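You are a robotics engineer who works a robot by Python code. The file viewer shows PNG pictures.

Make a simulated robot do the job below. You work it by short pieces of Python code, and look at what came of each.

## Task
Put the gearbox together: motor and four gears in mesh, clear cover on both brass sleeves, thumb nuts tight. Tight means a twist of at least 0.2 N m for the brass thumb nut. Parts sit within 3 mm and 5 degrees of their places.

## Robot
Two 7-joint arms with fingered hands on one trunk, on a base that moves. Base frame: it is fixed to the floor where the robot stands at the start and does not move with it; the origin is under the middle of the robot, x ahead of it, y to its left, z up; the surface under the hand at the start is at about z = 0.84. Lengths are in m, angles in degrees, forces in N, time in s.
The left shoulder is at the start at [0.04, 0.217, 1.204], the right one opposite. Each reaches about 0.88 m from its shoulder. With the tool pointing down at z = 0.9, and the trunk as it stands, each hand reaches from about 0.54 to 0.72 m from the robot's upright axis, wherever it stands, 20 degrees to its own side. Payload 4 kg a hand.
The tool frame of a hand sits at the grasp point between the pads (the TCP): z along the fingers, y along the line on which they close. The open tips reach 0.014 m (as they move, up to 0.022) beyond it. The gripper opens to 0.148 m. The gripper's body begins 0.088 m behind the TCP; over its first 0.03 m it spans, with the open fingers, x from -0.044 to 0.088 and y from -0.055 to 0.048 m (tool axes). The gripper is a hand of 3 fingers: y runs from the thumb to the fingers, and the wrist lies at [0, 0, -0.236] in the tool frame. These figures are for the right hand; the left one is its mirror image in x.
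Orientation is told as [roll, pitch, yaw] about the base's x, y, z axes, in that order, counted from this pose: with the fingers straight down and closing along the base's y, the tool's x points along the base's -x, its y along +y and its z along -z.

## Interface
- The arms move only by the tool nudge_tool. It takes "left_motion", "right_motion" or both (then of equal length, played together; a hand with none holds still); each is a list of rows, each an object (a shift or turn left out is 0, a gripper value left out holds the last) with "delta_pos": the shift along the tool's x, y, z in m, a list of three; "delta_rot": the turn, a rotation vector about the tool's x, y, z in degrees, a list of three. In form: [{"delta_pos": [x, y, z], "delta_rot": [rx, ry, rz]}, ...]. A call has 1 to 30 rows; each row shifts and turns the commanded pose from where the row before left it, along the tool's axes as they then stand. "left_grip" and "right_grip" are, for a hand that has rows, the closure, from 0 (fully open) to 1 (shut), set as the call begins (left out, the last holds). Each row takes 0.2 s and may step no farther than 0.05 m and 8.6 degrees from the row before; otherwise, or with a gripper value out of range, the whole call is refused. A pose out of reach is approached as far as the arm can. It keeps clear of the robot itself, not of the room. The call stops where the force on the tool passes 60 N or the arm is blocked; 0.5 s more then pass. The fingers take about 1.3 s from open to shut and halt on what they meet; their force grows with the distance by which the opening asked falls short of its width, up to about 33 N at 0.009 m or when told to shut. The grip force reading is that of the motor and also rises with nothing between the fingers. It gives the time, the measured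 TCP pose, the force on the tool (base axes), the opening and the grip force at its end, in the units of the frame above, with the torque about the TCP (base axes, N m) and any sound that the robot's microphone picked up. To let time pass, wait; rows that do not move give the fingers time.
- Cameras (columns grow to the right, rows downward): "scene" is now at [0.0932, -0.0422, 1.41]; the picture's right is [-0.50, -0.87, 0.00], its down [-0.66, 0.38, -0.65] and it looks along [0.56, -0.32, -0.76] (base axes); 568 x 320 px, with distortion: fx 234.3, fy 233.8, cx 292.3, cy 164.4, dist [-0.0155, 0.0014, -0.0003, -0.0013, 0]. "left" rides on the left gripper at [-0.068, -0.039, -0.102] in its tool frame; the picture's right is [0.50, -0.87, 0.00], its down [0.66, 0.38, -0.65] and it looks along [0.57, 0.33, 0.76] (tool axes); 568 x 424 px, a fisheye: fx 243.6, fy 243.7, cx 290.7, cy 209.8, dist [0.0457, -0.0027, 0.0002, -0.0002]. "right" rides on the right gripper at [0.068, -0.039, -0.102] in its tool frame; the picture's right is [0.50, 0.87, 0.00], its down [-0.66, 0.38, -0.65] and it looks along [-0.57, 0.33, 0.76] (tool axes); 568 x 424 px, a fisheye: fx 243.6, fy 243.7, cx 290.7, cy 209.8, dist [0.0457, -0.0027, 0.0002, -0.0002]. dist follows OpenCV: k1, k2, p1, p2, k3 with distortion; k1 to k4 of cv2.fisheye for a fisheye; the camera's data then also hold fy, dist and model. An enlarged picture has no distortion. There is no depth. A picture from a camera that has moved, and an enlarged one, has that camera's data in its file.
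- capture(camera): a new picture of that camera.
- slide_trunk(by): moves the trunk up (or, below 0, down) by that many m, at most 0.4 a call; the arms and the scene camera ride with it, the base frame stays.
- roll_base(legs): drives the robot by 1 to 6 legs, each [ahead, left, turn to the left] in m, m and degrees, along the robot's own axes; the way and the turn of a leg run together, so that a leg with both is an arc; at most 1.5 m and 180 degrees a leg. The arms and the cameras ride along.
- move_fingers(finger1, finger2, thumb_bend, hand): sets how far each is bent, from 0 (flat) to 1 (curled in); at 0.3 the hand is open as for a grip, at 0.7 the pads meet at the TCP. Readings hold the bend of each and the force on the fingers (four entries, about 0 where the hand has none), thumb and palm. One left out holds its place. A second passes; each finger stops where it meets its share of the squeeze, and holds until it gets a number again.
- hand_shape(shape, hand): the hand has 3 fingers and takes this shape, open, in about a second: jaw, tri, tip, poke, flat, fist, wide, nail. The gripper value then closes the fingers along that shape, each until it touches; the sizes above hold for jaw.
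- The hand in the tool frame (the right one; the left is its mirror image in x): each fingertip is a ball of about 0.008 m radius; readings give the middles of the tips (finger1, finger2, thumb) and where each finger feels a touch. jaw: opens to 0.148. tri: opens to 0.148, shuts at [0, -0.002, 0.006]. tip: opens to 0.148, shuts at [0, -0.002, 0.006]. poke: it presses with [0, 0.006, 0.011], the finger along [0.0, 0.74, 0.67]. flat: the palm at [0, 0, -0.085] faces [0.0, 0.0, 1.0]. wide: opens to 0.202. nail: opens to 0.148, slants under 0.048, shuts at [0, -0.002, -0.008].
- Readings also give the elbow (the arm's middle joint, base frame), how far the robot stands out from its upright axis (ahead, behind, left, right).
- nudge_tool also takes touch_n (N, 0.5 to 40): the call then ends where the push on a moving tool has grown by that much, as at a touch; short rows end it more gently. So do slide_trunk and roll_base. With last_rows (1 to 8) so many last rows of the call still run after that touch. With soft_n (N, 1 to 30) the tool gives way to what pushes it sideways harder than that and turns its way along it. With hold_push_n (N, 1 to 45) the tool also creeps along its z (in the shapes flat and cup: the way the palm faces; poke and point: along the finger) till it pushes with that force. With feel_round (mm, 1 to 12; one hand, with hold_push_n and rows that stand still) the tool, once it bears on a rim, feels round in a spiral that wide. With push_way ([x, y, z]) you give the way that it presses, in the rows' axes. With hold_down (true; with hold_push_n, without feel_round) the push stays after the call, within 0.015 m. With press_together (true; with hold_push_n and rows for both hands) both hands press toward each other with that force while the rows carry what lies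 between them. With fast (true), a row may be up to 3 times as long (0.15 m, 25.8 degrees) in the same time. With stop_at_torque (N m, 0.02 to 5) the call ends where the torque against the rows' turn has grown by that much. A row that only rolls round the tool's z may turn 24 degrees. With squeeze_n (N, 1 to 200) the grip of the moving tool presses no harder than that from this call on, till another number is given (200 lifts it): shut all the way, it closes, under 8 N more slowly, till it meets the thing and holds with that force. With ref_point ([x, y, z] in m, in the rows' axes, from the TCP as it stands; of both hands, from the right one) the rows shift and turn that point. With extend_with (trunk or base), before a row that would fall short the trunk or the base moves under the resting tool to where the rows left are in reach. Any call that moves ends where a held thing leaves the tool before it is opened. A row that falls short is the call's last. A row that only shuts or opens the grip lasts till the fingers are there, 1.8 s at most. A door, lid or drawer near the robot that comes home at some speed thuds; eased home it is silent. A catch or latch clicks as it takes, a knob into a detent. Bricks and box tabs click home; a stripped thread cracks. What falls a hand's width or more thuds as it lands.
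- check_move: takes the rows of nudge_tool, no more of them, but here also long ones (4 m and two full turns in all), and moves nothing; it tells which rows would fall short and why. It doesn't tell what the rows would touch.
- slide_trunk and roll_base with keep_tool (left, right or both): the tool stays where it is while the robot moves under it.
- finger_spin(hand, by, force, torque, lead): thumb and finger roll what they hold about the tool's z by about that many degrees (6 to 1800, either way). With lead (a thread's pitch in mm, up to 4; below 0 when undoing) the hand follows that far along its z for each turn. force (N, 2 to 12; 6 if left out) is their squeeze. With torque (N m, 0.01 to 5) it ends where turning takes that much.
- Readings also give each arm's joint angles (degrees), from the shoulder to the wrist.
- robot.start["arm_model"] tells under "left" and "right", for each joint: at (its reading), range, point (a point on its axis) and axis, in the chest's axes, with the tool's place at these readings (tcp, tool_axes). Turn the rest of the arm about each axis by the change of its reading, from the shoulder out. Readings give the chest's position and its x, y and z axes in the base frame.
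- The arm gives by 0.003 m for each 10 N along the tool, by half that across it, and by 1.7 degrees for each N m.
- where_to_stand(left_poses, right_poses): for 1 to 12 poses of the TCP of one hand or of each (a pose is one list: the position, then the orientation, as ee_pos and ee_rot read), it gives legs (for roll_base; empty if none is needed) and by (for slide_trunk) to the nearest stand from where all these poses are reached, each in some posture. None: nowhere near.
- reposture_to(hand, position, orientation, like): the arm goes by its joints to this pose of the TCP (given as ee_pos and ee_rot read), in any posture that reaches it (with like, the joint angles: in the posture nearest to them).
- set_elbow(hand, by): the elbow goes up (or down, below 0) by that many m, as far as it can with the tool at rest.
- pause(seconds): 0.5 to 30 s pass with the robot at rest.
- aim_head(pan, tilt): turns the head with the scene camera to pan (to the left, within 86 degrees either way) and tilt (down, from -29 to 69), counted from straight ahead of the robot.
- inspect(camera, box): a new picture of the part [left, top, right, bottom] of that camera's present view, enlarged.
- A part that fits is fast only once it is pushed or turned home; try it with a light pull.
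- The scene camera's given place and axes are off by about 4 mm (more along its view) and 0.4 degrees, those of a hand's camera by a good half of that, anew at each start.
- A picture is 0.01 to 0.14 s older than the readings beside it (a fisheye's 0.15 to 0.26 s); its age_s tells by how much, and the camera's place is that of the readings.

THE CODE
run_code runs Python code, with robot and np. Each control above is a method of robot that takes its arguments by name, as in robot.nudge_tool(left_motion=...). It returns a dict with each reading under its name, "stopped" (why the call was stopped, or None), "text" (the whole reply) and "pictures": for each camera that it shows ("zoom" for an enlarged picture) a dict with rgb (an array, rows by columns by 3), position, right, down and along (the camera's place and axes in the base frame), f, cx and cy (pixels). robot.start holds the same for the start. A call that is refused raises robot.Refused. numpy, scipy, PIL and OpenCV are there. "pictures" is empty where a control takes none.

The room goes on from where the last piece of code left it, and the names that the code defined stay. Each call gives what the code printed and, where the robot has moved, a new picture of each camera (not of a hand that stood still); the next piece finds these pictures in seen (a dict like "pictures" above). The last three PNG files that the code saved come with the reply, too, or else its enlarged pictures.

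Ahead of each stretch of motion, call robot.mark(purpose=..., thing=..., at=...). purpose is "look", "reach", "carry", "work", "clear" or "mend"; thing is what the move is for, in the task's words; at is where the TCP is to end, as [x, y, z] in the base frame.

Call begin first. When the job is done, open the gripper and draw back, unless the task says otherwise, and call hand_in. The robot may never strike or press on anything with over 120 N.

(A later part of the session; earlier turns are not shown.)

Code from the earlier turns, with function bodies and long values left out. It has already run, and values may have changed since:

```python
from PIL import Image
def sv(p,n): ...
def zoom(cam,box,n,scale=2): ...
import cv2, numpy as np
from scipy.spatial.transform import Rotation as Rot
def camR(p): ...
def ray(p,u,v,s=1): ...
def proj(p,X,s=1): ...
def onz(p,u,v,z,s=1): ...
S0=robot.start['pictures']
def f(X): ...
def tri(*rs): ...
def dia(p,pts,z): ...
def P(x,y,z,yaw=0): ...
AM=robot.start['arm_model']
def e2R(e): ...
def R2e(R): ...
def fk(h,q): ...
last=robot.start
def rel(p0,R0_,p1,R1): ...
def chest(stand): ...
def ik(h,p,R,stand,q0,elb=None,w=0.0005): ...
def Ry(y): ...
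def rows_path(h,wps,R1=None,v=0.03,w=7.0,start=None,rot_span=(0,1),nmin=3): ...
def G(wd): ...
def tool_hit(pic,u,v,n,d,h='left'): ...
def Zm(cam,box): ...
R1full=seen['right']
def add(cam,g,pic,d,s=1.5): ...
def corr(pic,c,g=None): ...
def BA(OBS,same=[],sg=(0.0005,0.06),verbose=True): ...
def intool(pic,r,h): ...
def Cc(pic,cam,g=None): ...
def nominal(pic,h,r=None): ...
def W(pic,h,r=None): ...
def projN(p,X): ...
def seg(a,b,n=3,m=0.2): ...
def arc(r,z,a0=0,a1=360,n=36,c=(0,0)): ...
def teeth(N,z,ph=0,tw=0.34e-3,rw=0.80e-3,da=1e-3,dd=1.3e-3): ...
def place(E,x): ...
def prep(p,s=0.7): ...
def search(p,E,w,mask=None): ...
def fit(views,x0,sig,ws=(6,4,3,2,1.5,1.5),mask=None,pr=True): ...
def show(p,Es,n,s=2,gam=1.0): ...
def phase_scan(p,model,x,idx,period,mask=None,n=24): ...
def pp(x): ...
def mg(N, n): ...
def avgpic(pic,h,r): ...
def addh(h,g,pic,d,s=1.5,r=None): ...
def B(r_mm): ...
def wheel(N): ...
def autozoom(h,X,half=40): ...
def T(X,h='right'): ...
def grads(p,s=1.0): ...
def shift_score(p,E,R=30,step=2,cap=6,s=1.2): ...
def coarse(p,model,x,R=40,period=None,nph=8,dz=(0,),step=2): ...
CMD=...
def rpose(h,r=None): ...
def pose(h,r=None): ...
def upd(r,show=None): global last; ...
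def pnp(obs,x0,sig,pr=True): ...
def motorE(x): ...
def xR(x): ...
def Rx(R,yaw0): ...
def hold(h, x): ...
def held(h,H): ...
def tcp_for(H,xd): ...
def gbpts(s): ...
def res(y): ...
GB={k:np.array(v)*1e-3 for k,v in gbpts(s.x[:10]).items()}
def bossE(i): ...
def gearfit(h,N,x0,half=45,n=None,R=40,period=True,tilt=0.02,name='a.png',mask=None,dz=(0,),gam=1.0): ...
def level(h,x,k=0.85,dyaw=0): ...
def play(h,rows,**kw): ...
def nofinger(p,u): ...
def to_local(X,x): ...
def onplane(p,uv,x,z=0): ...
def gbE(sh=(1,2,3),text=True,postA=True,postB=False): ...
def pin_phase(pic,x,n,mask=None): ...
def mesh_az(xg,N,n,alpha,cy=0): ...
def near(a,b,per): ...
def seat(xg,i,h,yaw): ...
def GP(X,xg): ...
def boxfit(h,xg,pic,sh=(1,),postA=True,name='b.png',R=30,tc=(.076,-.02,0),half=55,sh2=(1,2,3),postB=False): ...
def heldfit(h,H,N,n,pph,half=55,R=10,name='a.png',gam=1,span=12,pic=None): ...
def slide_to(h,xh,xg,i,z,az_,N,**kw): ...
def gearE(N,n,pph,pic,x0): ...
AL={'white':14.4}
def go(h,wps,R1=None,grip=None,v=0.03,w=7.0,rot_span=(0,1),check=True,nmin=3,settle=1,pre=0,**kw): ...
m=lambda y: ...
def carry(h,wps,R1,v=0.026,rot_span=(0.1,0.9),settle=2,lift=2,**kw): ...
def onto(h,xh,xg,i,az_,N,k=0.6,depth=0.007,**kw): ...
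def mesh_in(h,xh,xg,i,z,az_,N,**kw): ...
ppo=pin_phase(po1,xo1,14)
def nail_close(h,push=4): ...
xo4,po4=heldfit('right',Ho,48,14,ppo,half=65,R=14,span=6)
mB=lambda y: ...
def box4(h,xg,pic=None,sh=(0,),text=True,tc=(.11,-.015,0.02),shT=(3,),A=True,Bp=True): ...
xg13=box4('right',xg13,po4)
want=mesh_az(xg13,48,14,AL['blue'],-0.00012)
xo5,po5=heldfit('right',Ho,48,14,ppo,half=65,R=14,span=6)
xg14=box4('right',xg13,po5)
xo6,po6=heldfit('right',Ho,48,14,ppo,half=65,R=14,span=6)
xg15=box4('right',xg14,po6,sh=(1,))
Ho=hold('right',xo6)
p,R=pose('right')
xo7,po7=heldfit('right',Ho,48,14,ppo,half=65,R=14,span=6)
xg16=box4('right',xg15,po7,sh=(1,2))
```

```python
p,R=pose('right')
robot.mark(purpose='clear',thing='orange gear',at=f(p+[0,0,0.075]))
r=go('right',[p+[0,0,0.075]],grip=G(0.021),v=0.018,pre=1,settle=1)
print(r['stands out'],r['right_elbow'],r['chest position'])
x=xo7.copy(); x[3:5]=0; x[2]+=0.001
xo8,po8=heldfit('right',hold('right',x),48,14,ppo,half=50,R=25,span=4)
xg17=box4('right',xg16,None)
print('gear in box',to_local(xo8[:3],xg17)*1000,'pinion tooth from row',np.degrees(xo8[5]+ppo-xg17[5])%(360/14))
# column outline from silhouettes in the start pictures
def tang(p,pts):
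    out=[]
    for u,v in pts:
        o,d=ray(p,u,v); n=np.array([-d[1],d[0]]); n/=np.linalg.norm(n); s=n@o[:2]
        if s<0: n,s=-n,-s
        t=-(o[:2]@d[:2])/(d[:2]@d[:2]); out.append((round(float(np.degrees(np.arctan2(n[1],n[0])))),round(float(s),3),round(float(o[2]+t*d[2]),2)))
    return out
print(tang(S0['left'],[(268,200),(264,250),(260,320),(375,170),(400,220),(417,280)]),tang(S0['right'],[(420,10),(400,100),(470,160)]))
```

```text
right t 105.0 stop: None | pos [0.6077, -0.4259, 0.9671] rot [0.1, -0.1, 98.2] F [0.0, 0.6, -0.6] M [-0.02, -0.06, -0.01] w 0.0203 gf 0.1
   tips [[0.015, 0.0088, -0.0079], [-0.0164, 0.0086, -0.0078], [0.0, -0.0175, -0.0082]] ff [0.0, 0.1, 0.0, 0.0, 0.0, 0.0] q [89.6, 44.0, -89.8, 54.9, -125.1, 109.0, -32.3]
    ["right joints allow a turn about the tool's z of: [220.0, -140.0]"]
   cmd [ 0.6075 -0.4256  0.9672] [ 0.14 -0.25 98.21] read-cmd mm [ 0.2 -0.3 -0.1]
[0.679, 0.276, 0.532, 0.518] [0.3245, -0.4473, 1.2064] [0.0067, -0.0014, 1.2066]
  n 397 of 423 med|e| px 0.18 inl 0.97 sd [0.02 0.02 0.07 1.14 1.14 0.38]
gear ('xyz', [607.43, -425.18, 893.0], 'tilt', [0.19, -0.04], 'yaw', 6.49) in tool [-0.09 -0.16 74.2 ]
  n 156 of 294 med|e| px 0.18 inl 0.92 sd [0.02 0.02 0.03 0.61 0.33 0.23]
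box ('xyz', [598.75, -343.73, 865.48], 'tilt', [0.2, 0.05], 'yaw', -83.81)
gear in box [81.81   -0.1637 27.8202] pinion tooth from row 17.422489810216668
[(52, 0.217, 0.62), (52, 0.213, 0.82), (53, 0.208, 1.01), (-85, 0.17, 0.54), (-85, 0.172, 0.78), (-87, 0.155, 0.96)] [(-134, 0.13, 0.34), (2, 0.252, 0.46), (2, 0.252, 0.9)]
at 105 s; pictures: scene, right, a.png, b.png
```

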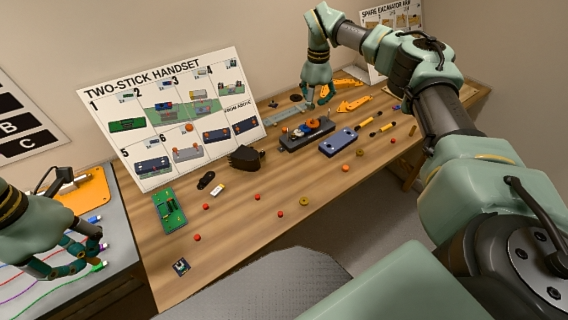

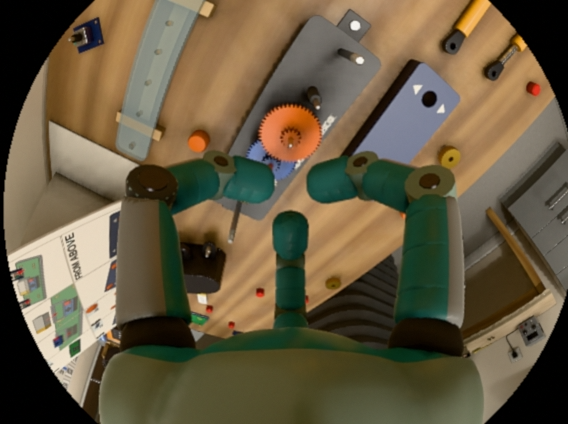

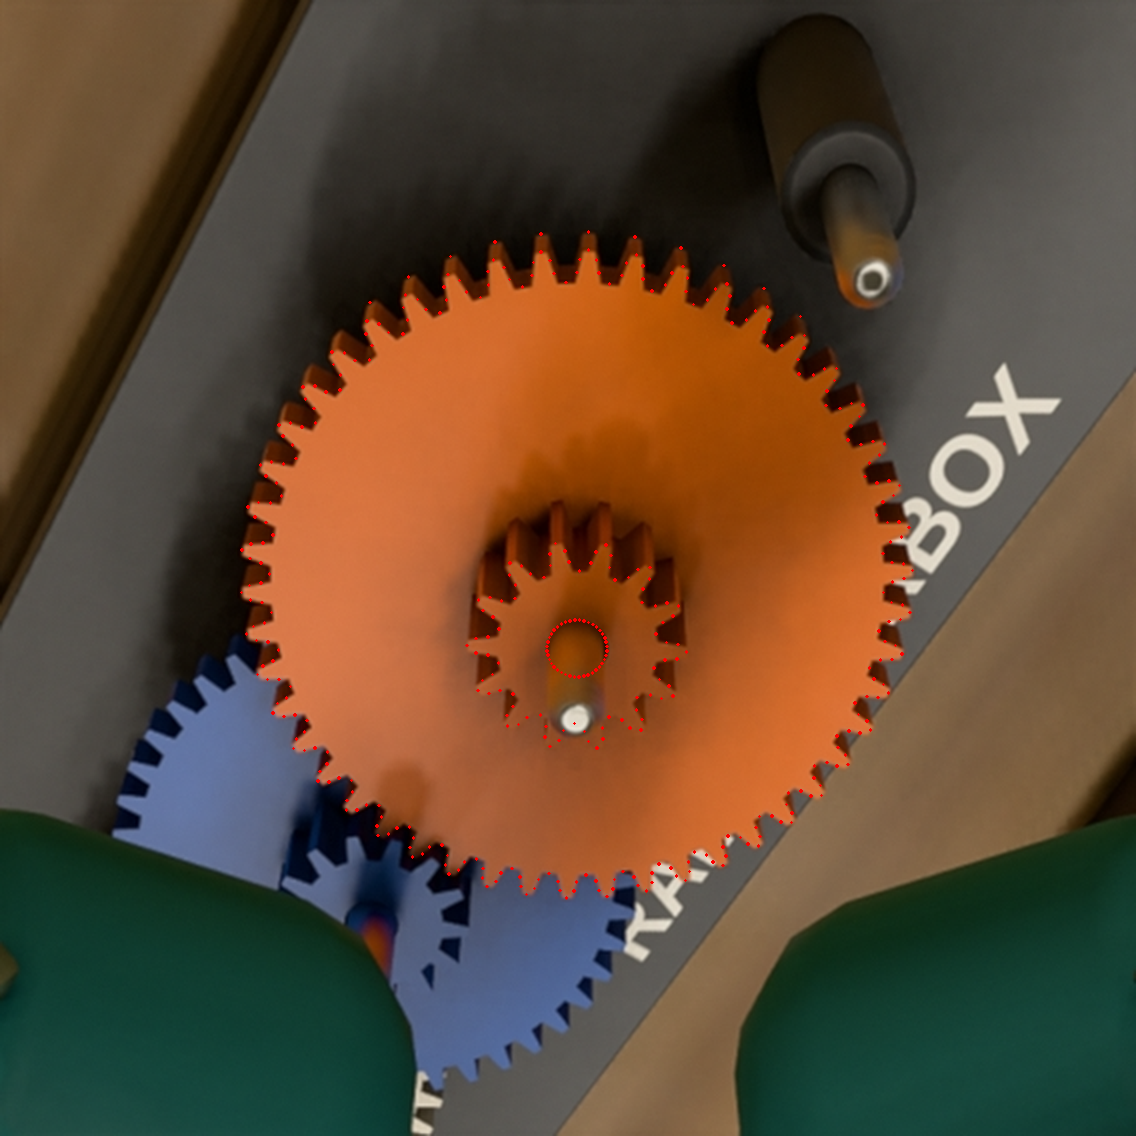

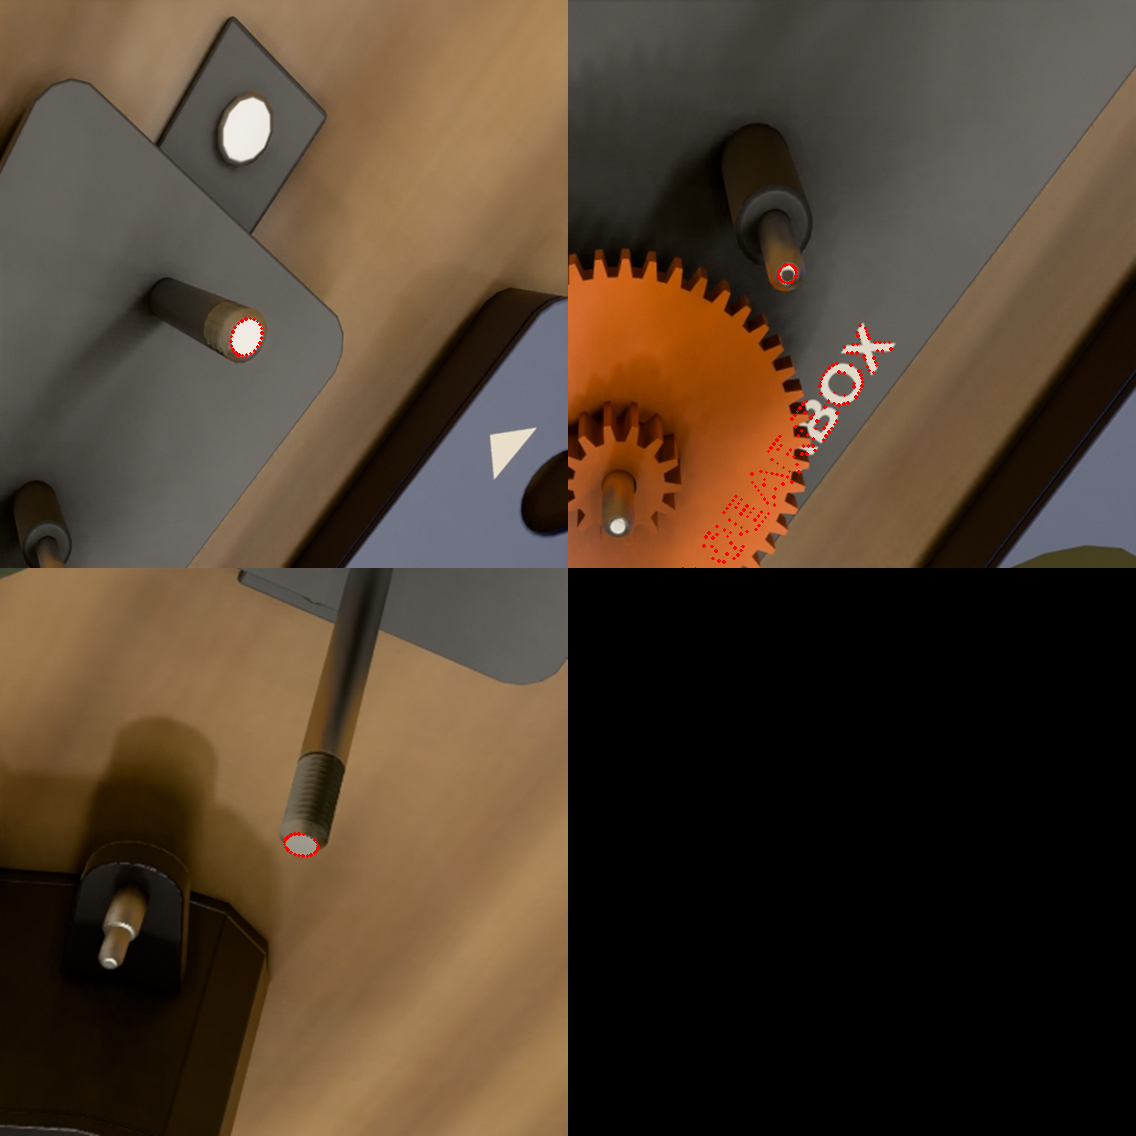

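```python
AL['orange']=17.42
def crop(p,box,n,s=4,gam=0.6):
    rgb=(255*(p['rgb']/255.)**gam).astype(np.uint8); im=Image.fromarray(rgb).crop(box); im=im.resize((im.width*s,im.height*s),Image.LANCZOS); im.save(n)
crop(S0['right'],(320,0,568,240),'a.png')
crop(R1full,(20,160,320,400),'b.png')
crop(S0['scene'],(150,200,400,320),'c.png')
```

```text
at 105 s; pictures: a.png, b.png, c.png
```

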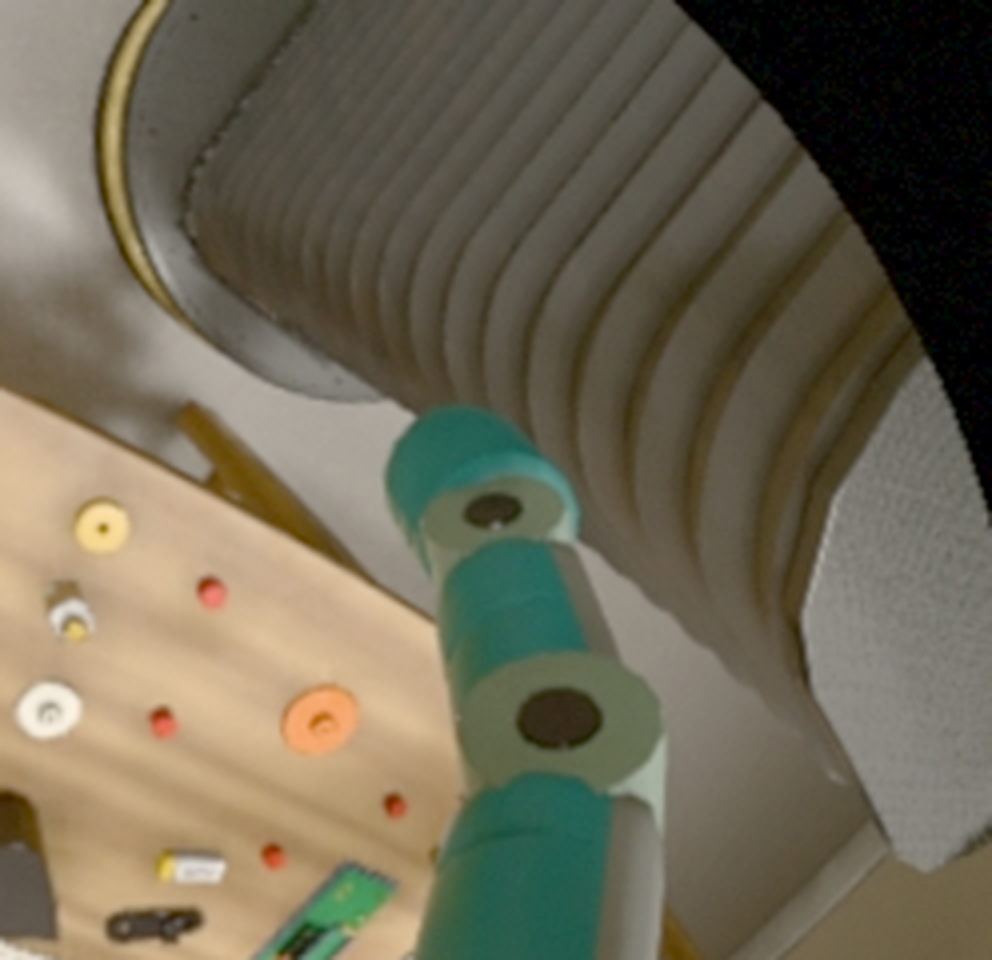

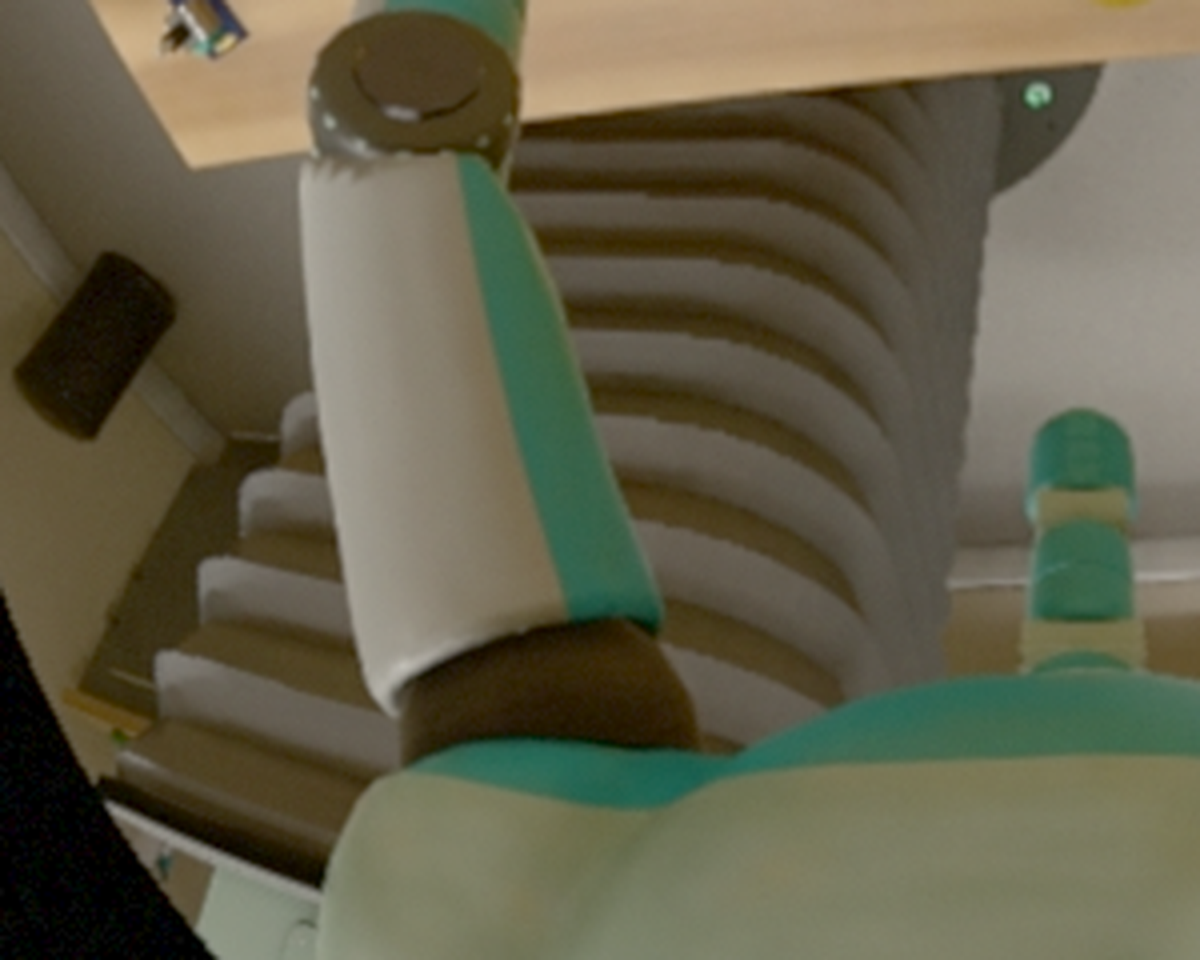

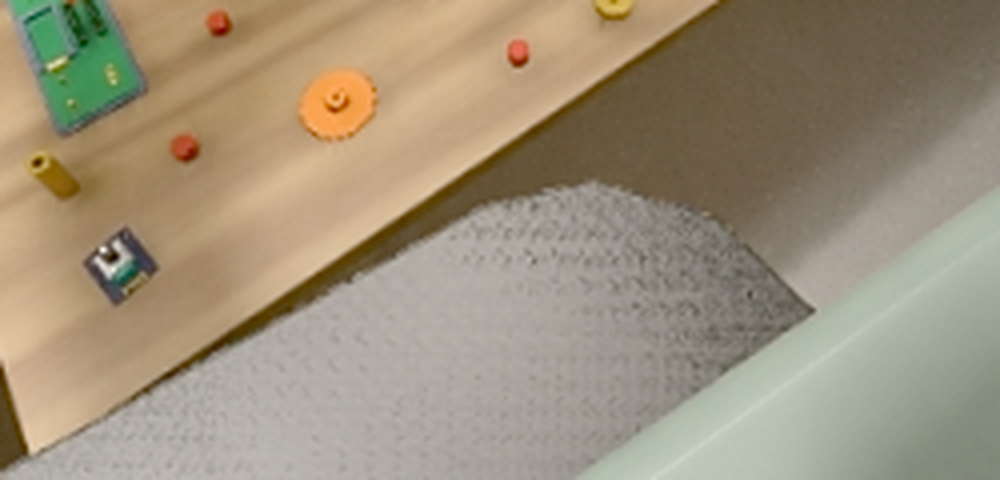

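```python
rr=lambda u,v:(320+u/4,v/4); ss=lambda u,v:(150+u/4,200+v/4)
for a,b in [((833,497),(712,213)),((800,622),(592,181)),((812,700),(482,204))]:
    print(tri(ray(S0['right'],*rr(*a)),ray(S0['scene'],*ss(*b))))
for z in (1.03,1.06):
  print(z,[f(onz(S0['scene'],*ss(*b),z)[:2]) for b in [(815,310),(712,213),(592,181),(482,204),(250,335),(0,470)]])
  print(z,[f(onz(S0['right'],*rr(*b),z)[:2]) for b in [(925,350),(833,497),(800,622),(812,700),(890,850),(925,872),(990,840)]])
print(tang(S0['right'],[rr(400,405),rr(600,560),rr(700,645),rr(830,778)]))
print(tang(R1full,[(20+u/4,160+v/4) for u,v in [(985,230),(955,520),(945,660),(283,420),(240,490),(198,575),(155,670)]]))
print('edge',[f(onz(R1full,20+u/4,160+v/4,0.84)) for u,v in [(193,168),(700,100),(1190,53)]],[f(onz(R1full,u,v,0.84)) for u,v in [(400,170),(520,166)]])
print('leg',f(onz(S0['right'],*rr(185,405),0.0)), f(onz(S0['scene'],407,190,0.0)))
```

```text
(array([ 0.1675, -0.1467,  1.0758]), [3.7, 3.7])
(array([ 0.2003, -0.1149,  1.0758]), [1.9, 1.9])
(array([ 0.2122, -0.0764,  1.0774]), [1.8, 1.8])
1.03 [[0.132, -0.172], [0.1816, -0.1595], [0.2171, -0.1243], [0.2312, -0.0807], [0.23, 0.0161], [0.2307, 0.1044]]
1.03 [[0.072, -0.103], [0.1436, -0.0908], [0.185, -0.0518], [0.1989, -0.0029], [0.2003, 0.1755], [0.1854, 0.2378], [0.1333, 0.2776]]
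1.06 [[0.1289, -0.1617], [0.1746, -0.1502], [0.2073, -0.1178], [0.2203, -0.0777], [0.2192, 0.0115], [0.2198, 0.0928]]
1.06 [[0.0933, -0.1396], [0.1571, -0.1287], [0.194, -0.094], [0.2064, -0.0504], [0.2076, 0.1086], [0.1944, 0.1642], [0.1479, 0.1997]]
[(7, 0.213, 0.54), (7, 0.216, 0.84), (7, 0.215, 0.94), (6, 0.217, 1.05)]
[(-98, 0.166, 0.52), (-98, 0.166, 0.79), (-98, 0.168, 0.88), (40, 0.227, 0.88), (40, 0.229, 0.92), (40, 0.228, 0.97), (40, 0.227, 1.02)]
edge [[0.2964, 0.1521, 0.84], [0.3249, -0.1127, 0.84], [0.3429, -0.2707, 0.84]] [[0.3522, -0.3765, 0.84], [0.3781, -0.5929, 0.84]]
leg [0.3639, 0.0917, 0.0] [0.5074, -1.2417, 0.0]
at 105 s; pictures: none, as the robot has not moved
```

```python
S2=(0.108,-0.3805,23.3,0.005)
def axes(h,q,stand):
    m=AM[h]; R=np.eye(3); out=[]; c,Rc=chest(stand)
    for i in range(7):
        a=np.array(m['axis'][i]); a=a/np.linalg.norm(a); out.append(Rc@R@a); R=R@Rot.from_rotvec(a*np.radians(q[i]-m['at'][i])).as_matrix()
    return out
qn=np.array(last['right_joint angles']); print('now axis6',axes('right',qn,(0,0,0,0))[5])
def oracle(h,p,yw,stand):
    x,y,hd,dz=stand; Rc=Rot.from_euler('z',hd,degrees=True).as_matrix(); pl=Rc.T@(np.array(p)-[x,y,0])-[0,0.005,dz]
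    r=robot.where_to_stand(**{h+'_poses':[P(*pl.tolist(),yw-hd)]}); return np.round(pl,3),r['legs'],r['by']
q=qn.copy()
for name,p,yw in [('black',[.83,-.4925,.843],37),('s4',[.611,-.459,.9],37),('s4',[.611,-.459,.9],97),('slvR',[.4228,-.737,.883],60),('postB',[.615,-.499,.91],60),('cover',[.745,-.395,.86],96),('cover on',[.606,-.41,.92],-84),('cover',[.745,-.395,.86],-84),('nut2',[.443,-.51,.85],96),('nut1',[.376,-.249,.85],96),('postA',[.596,-.322,.93],96)]:
    q0=qn.copy(); q0[6]=(-32+98-yw+23+180)%360-180
    q,e,el=ik('right',p,Ry(yw),S2,q0,elb=1.2); print(name,yw,np.round(q),round(e,4),el,'ax6',np.round(axes('right',q,S2)[5],2),oracle('right',p,yw,S2))
ql=np.array(last['left_joint angles'])
for name,p,yw in [('postA',[.596,-.322,.95],23),('postA',[.596,-.322,.905],23),('postA',[.596,-.322,.905],90),('nut1',[.376,-.249,.85],23)]:
    q,e,el=ik('left',p,Ry(yw),S2,ql,elb=1.2); print('L',name,yw,np.round(q),round(e,4),el,oracle('left',p,yw,S2))
```

```text
now axis6 [ 0.3568  0.7904 -0.4981]
black 37 [  92.   32. -135.   48.  -75.   71.   63.] 0.0 [ 0.5995 -0.5934  1.2   ] ax6 [-0.14  0.85 -0.5 ] (array([ 0.619, -0.393,  0.838]), [[0.075, -0.075, 0.0]], -0.1)
s4 37 [  90.   55. -104.  117. -124.   92.  111.] 0.0 [ 0.561  -0.7263  1.2   ] ax6 [-0.74  0.46 -0.5 ] (array([ 0.431, -0.276,  0.895]), [], 0.0)
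s4 97 [  90.   55. -104.  117. -124.   92.   51.] 0.0 [ 0.5611 -0.7262  1.2   ] ax6 [-0.74  0.46 -0.5 ] (array([ 0.431, -0.276,  0.895]), [], 0.0)
slvR 60 [  88.  118. -113.  143. -136.   89.   55.] 0.0 [ 0.2341 -0.9262  1.2   ] ax6 [-0.36  0.79 -0.5 ] (array([ 0.148, -0.457,  0.878]), [], 0.0)
postB 60 [  89.   62. -102.  118. -124.   95.   82.] 0.0 [ 0.5398 -0.7625  1.2   ] ax6 [-0.68  0.54 -0.5 ] (array([ 0.419, -0.314,  0.905]), [], 0.0)
cover 96 [  91.   35. -114.   76. -105.   79.   33.] 0.0 [ 0.5978 -0.6082  1.2   ] ax6 [-0.55  0.67 -0.5 ] (array([ 0.579, -0.27 ,  0.855]), [[0.0, 0.0, 15.0]], 0.0)
cover on -84 [  56.   42.  -45.  100. -164.  152.  172.] 0.0469 [ 0.5543 -0.6736  1.0681] ax6 [-0.2   0.88 -0.43] (array([ 0.446, -0.229,  0.915]), [], 0.0)
cover -84 [  62.   29.  -51.   64. -164.  127.  172.] 0.0189 [ 0.5732 -0.5878  1.0689] ax6 [-0.07  0.87 -0.48] (array([ 0.579, -0.27 ,  0.855]), [[0.0, 0.0, 15.0]], 0.0)
nut2 96 [  94.   56. -132.  144. -141.   78.   89.] 0.0155 [ 0.5556 -0.7366  1.2047] ax6 [-0.88 -0.07 -0.47] (array([ 0.256, -0.256,  0.845]), [], 0.1)
nut1 96 [  91.    4. -117.  124. -128.   80.  118.] 0.0 [ 0.5706 -0.4136  1.2   ] ax6 [-0.72 -0.48 -0.5 ] (array([0.298, 0.01 , 0.845]), [], 0.0)
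postA 96 [  89.   34.  -97.  107. -123.  100.   60.] 0.0 [ 0.5989 -0.5992  1.2   ] ax6 [-0.79  0.35 -0.5 ] (array([ 0.471, -0.144,  0.925]), [], 0.0)
L postA 23 [  89.   -9.  -93.   72. -123.  105.  -42.] 0.0 [ 0.4248 -0.1017  1.2   ] (array([ 0.471, -0.144,  0.945]), [[0.0, -0.075, 0.0]], 0.0)
L postA 23 [  90.  -10. -104.   71. -113.   92.  -37.] 0.0 [ 0.4258 -0.1085  1.2   ] (array([ 0.471, -0.144,  0.9  ]), [[0.0, 0.0, -15.0]], 0.0)
L postA 90 [  90.  -10. -104.   71. -113.   92.   30.] 0.0 [ 0.4258 -0.1084  1.2   ] (array([ 0.471, -0.144,  0.9  ]), [[0.0, 0.0, -15.0]], 0.0)
L nut1 23 [  91.    8. -118.  128. -129.   80.   10.] 0.0 [0.3892 0.0056 1.2   ] (array([0.298, 0.01 , 0.845]), [], 0.0)
at 105 s; pictures: scene
```

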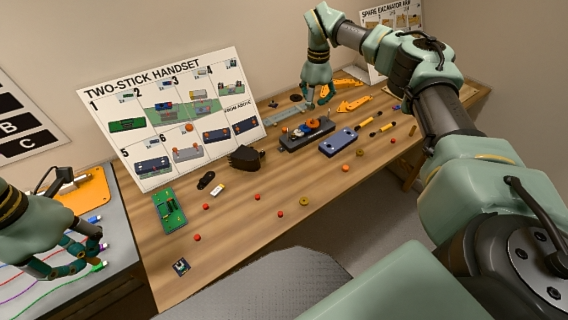

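```python
robot.mark(purpose='reach',thing='black gear',at=[0.764,-0.503,0.975])
r=go('right',[[0.545,-0.403,0.975]],Ry(14),grip=G(0.024),v=0.03,w=8.3,settle=0)
b0=np.array(last['robot x, y, heading']); th=np.radians(23.3); D=np.array([0.105,-0.351])-b0[:2]
M=np.array([[np.sin(th),-(1-np.cos(th))],[1-np.cos(th),np.sin(th)]])/th; al=np.linalg.solve(M,D); print(b0,al)
def ride(b0,b1):
    Rz=Rot.from_euler('z',b1[2]-b0[2],degrees=True).as_matrix()
    for h in CMD:
        p,R=CMD[h]; CMD[h]=(np.r_[b1[:2],0]+Rz@(p-np.r_[b0[:2],0]),Rz@R); pr,Rr=rpose(h); print(h,'cmd',CMD[h][0],R2e(CMD[h][1]),'read',pr,R2e(Rr))
r=upd(robot.roll_base(legs=[[float(al[0]),float(al[1]),23.3]]),'right'); b1=np.array(r['robot x, y, heading']); print(b1,r['stands out'],r['chest position'])
ride(b0,b1)
```

```text
right t 108.2 stop: None | pos [0.5444, -0.4038, 0.973] rot [-0.1, -0.1, 14.3] F [0.1, 0.0, -0.9] M [-0.01, 0.02, 0.01] w 0.0236 gf 0.0
   tips [[0.0172, 0.0108, -0.0079], [-0.0172, 0.0102, -0.0083], [0.0003, -0.0201, -0.0086]] ff [0.0, 0.0, 0.0, 0.0, 0.0, 0.0] q [82.1, 54.0, -75.5, 80.6, -136.8, 119.7, 60.6]
    ["right joints allow a turn about the tool's z of: [120.0, -240.0]"]
   cmd [ 0.545 -0.403  0.975] [-0.  0. 14.] read-cmd mm [-0.6 -0.8 -2. ]
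[-0.0005 -0.005   0.    ] [ 0.0337 -0.3627]
right t 110.8 stop: None | pos [0.7613, -0.5017, 0.9753] rot [-0.3, -0.1, 37.4] F [-0.2, 0.7, 0.1] M [0.02, 0.01, -0.01] w 0.0236 gf 0.0
   tips [[0.0172, 0.0108, -0.0079], [-0.0172, 0.0102, -0.0083], [0.0003, -0.0201, -0.0086]] ff [0.0, 0.0, 0.0, 0.0, 0.1, 0.1] q [82.2, 54.0, -75.5, 80.8, -136.8, 119.8, 60.7]
[ 0.1076 -0.346  23.    ] [0.602, 0.276, 0.535, 0.563] [0.1075, -0.3419, 1.2056]
right cmd [ 0.7652 -0.4992  0.975 ] [ 0.  0. 37.] read [ 0.7613 -0.5017  0.9753] [-0.3 -0.1 37.4]
left cmd [0.3962 0.0003 1.0003] [-0.  -0.1 23.1] read [ 0.3938 -0.0015  1.0002] [-0.3 -0.2 23.1]
at 111 s; pictures: scene, right, left
```

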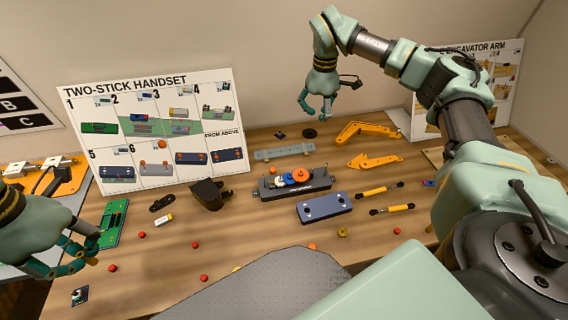

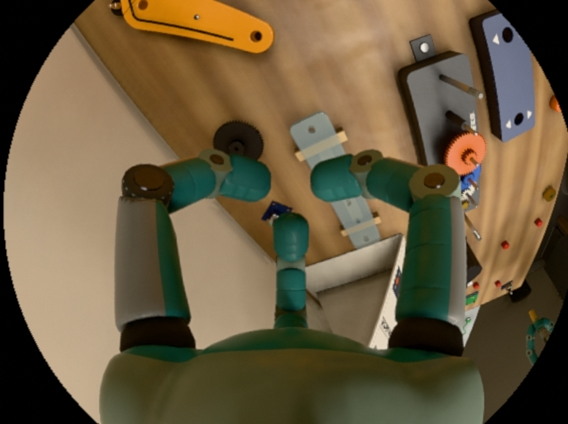

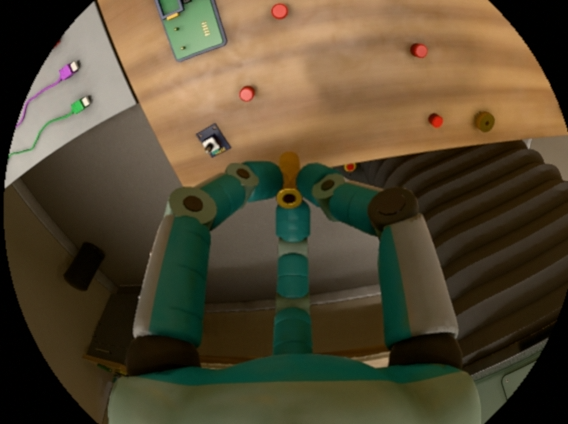

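```python
CMD['right']=(np.array([0.7625,-0.501,0.975]),Ry(37.2)); CMD['left']=(np.array([0.3945,-0.001,1.0003]),e2R([-0.1,-0.1,23.1]))
pk1=W(autozoom('right',[.83,-.4925,.845],36),'right')
x=np.r_[.83,-.4925,.8435,0,0,0]; x=coarse(pk1,wheel(54),x,60,2*np.pi/54,step=2)
xk1=fit([(pk1,wheel(54))],x,[.004,.004,.004,.01,.01,.05],mask=nofinger); print(pp(xk1)); show(pk1,wheel(54)(xk1),'a.png',gam=0.5)
cv1=W(zoom('right',[280,100,400,260],'b.png'),'right')
wl=W(zoom('right',[60,20,320,300],'c.png'),'right')
```

```text
n 213 of 324 med|e| px 0.21 inl 0.88 sd [0.06 0.04 0.13 1.76 1.75 0.68]
('xyz', [828.41, -490.24, 843.82], 'tilt', [-0.04, 0.09], 'yaw', -0.11, 'rest', [])
at 111 s; pictures: a.png, b.png, c.png
```

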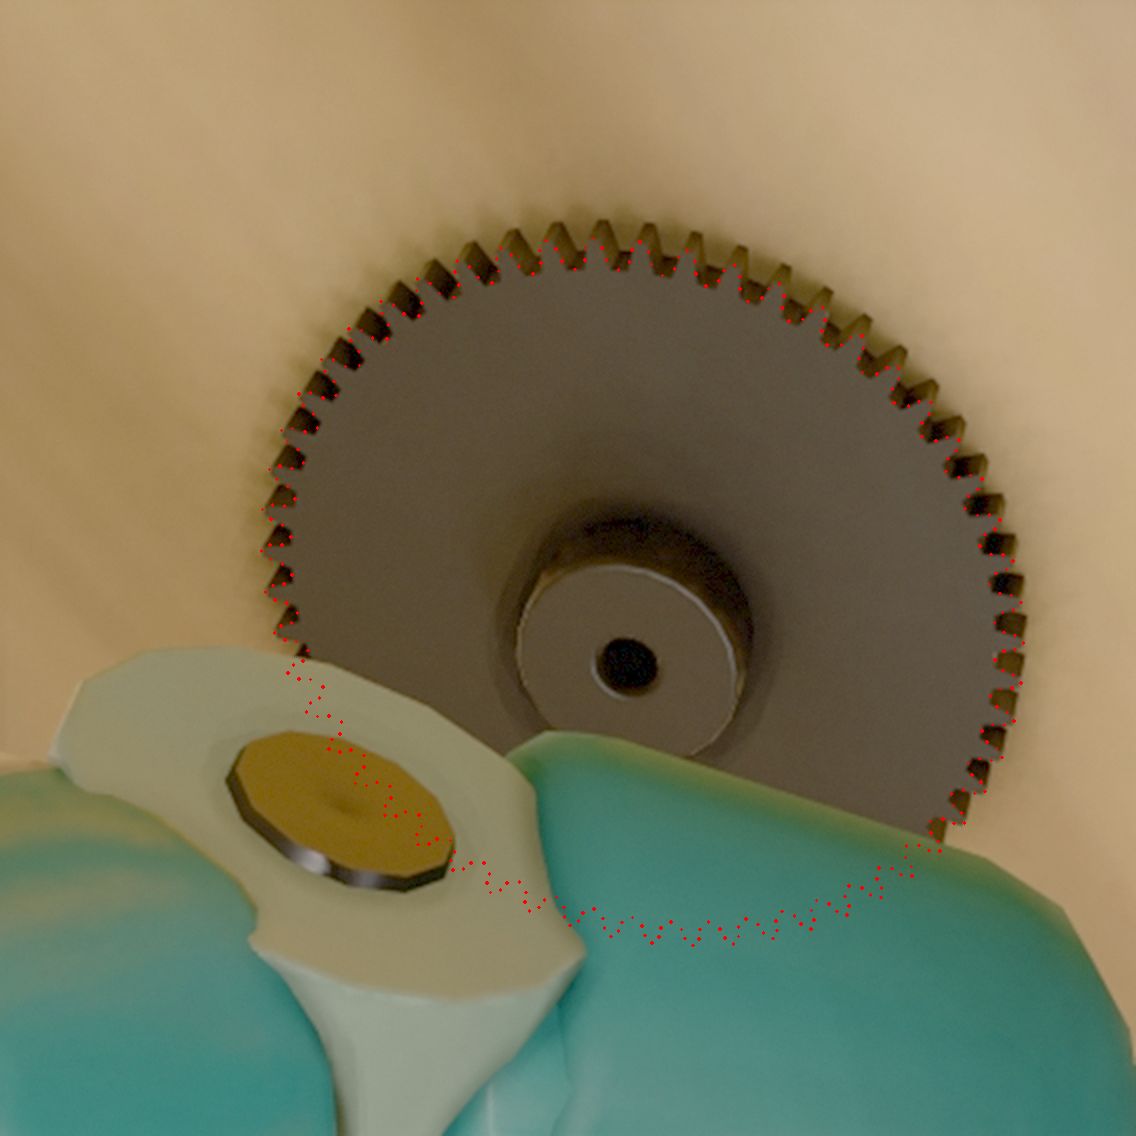

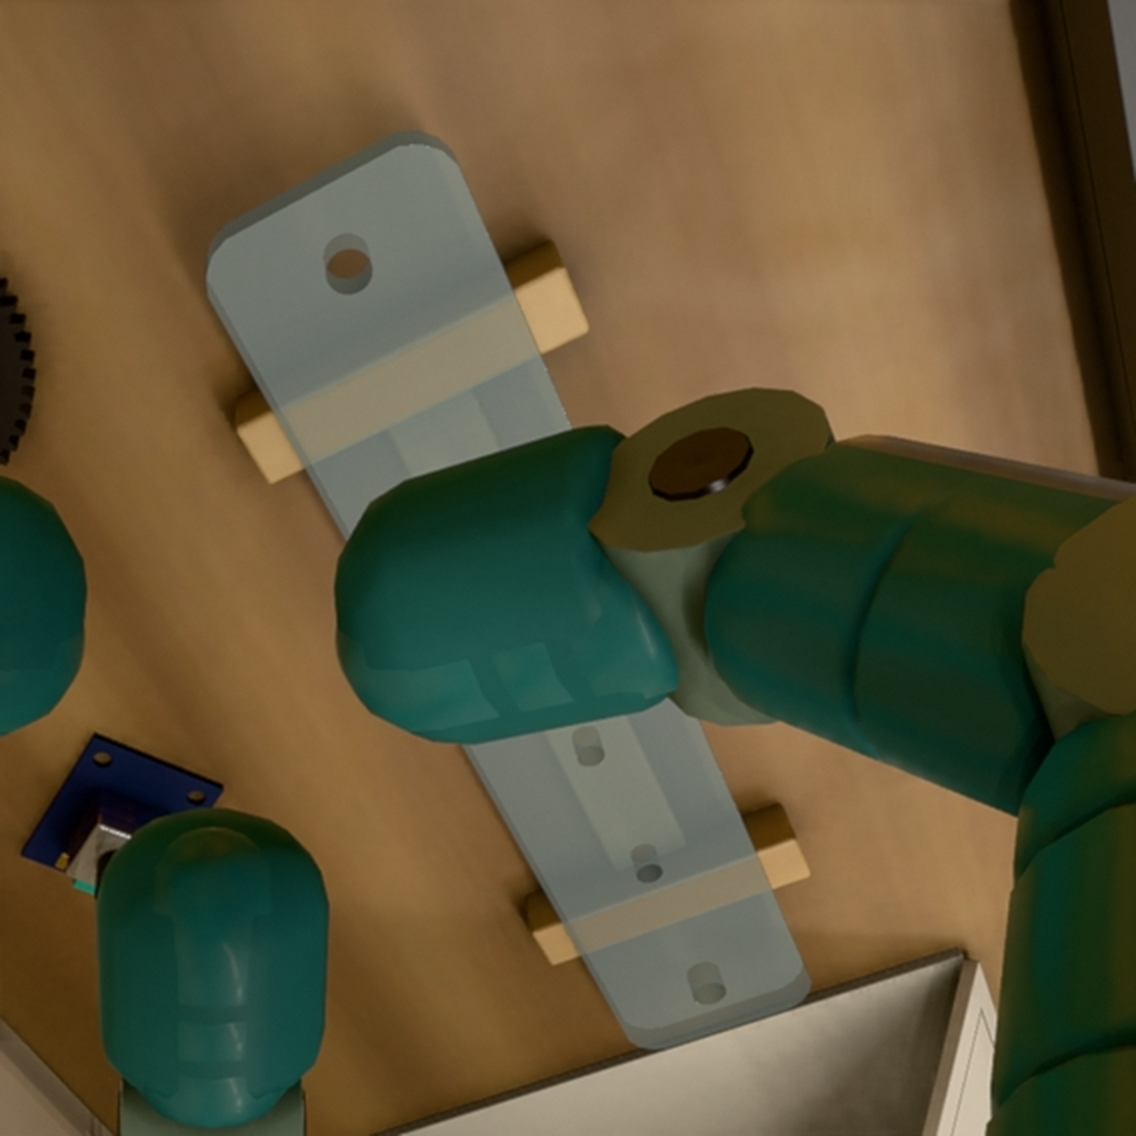

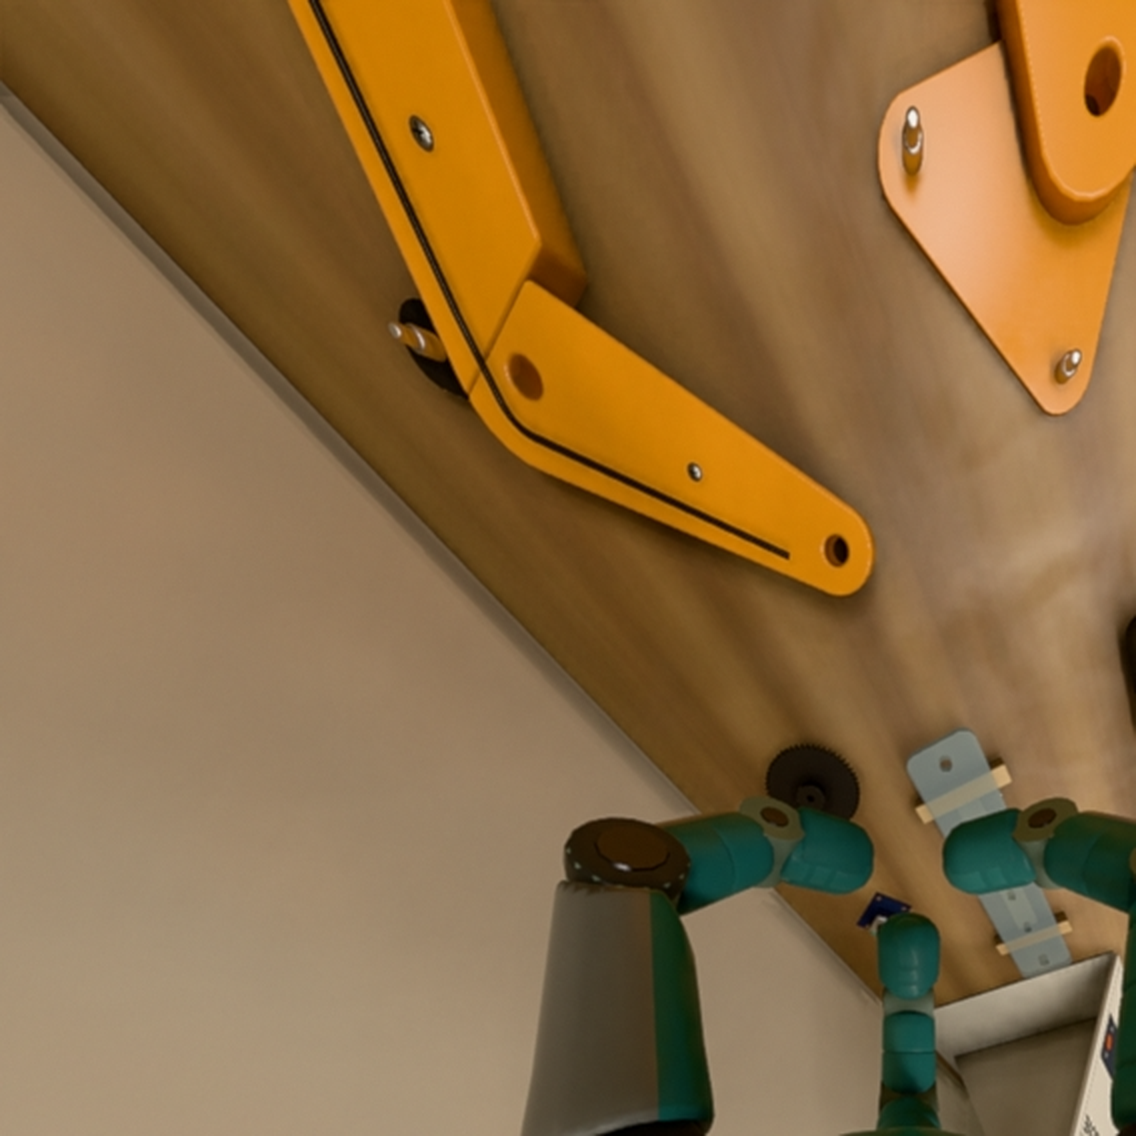

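```python
pk=W(autozoom('right',xk1[:3],45),'right')
show(pk,[place(teeth(54,0),xk1),place(arc(0.0085,0.008),xk1)],'a.png',2,0.5)
c=robot.capture(camera='right')['pictures']['right']; Image.fromarray(c['rgb']).resize((1136,848),Image.LANCZOS).save('b.png')
c=robot.capture(camera='scene')['pictures']['scene']; Image.fromarray(c['rgb']).resize((1136,640),Image.LANCZOS).save('c.png')
```

```text
at 111 s; pictures: a.png, b.png, c.png
```

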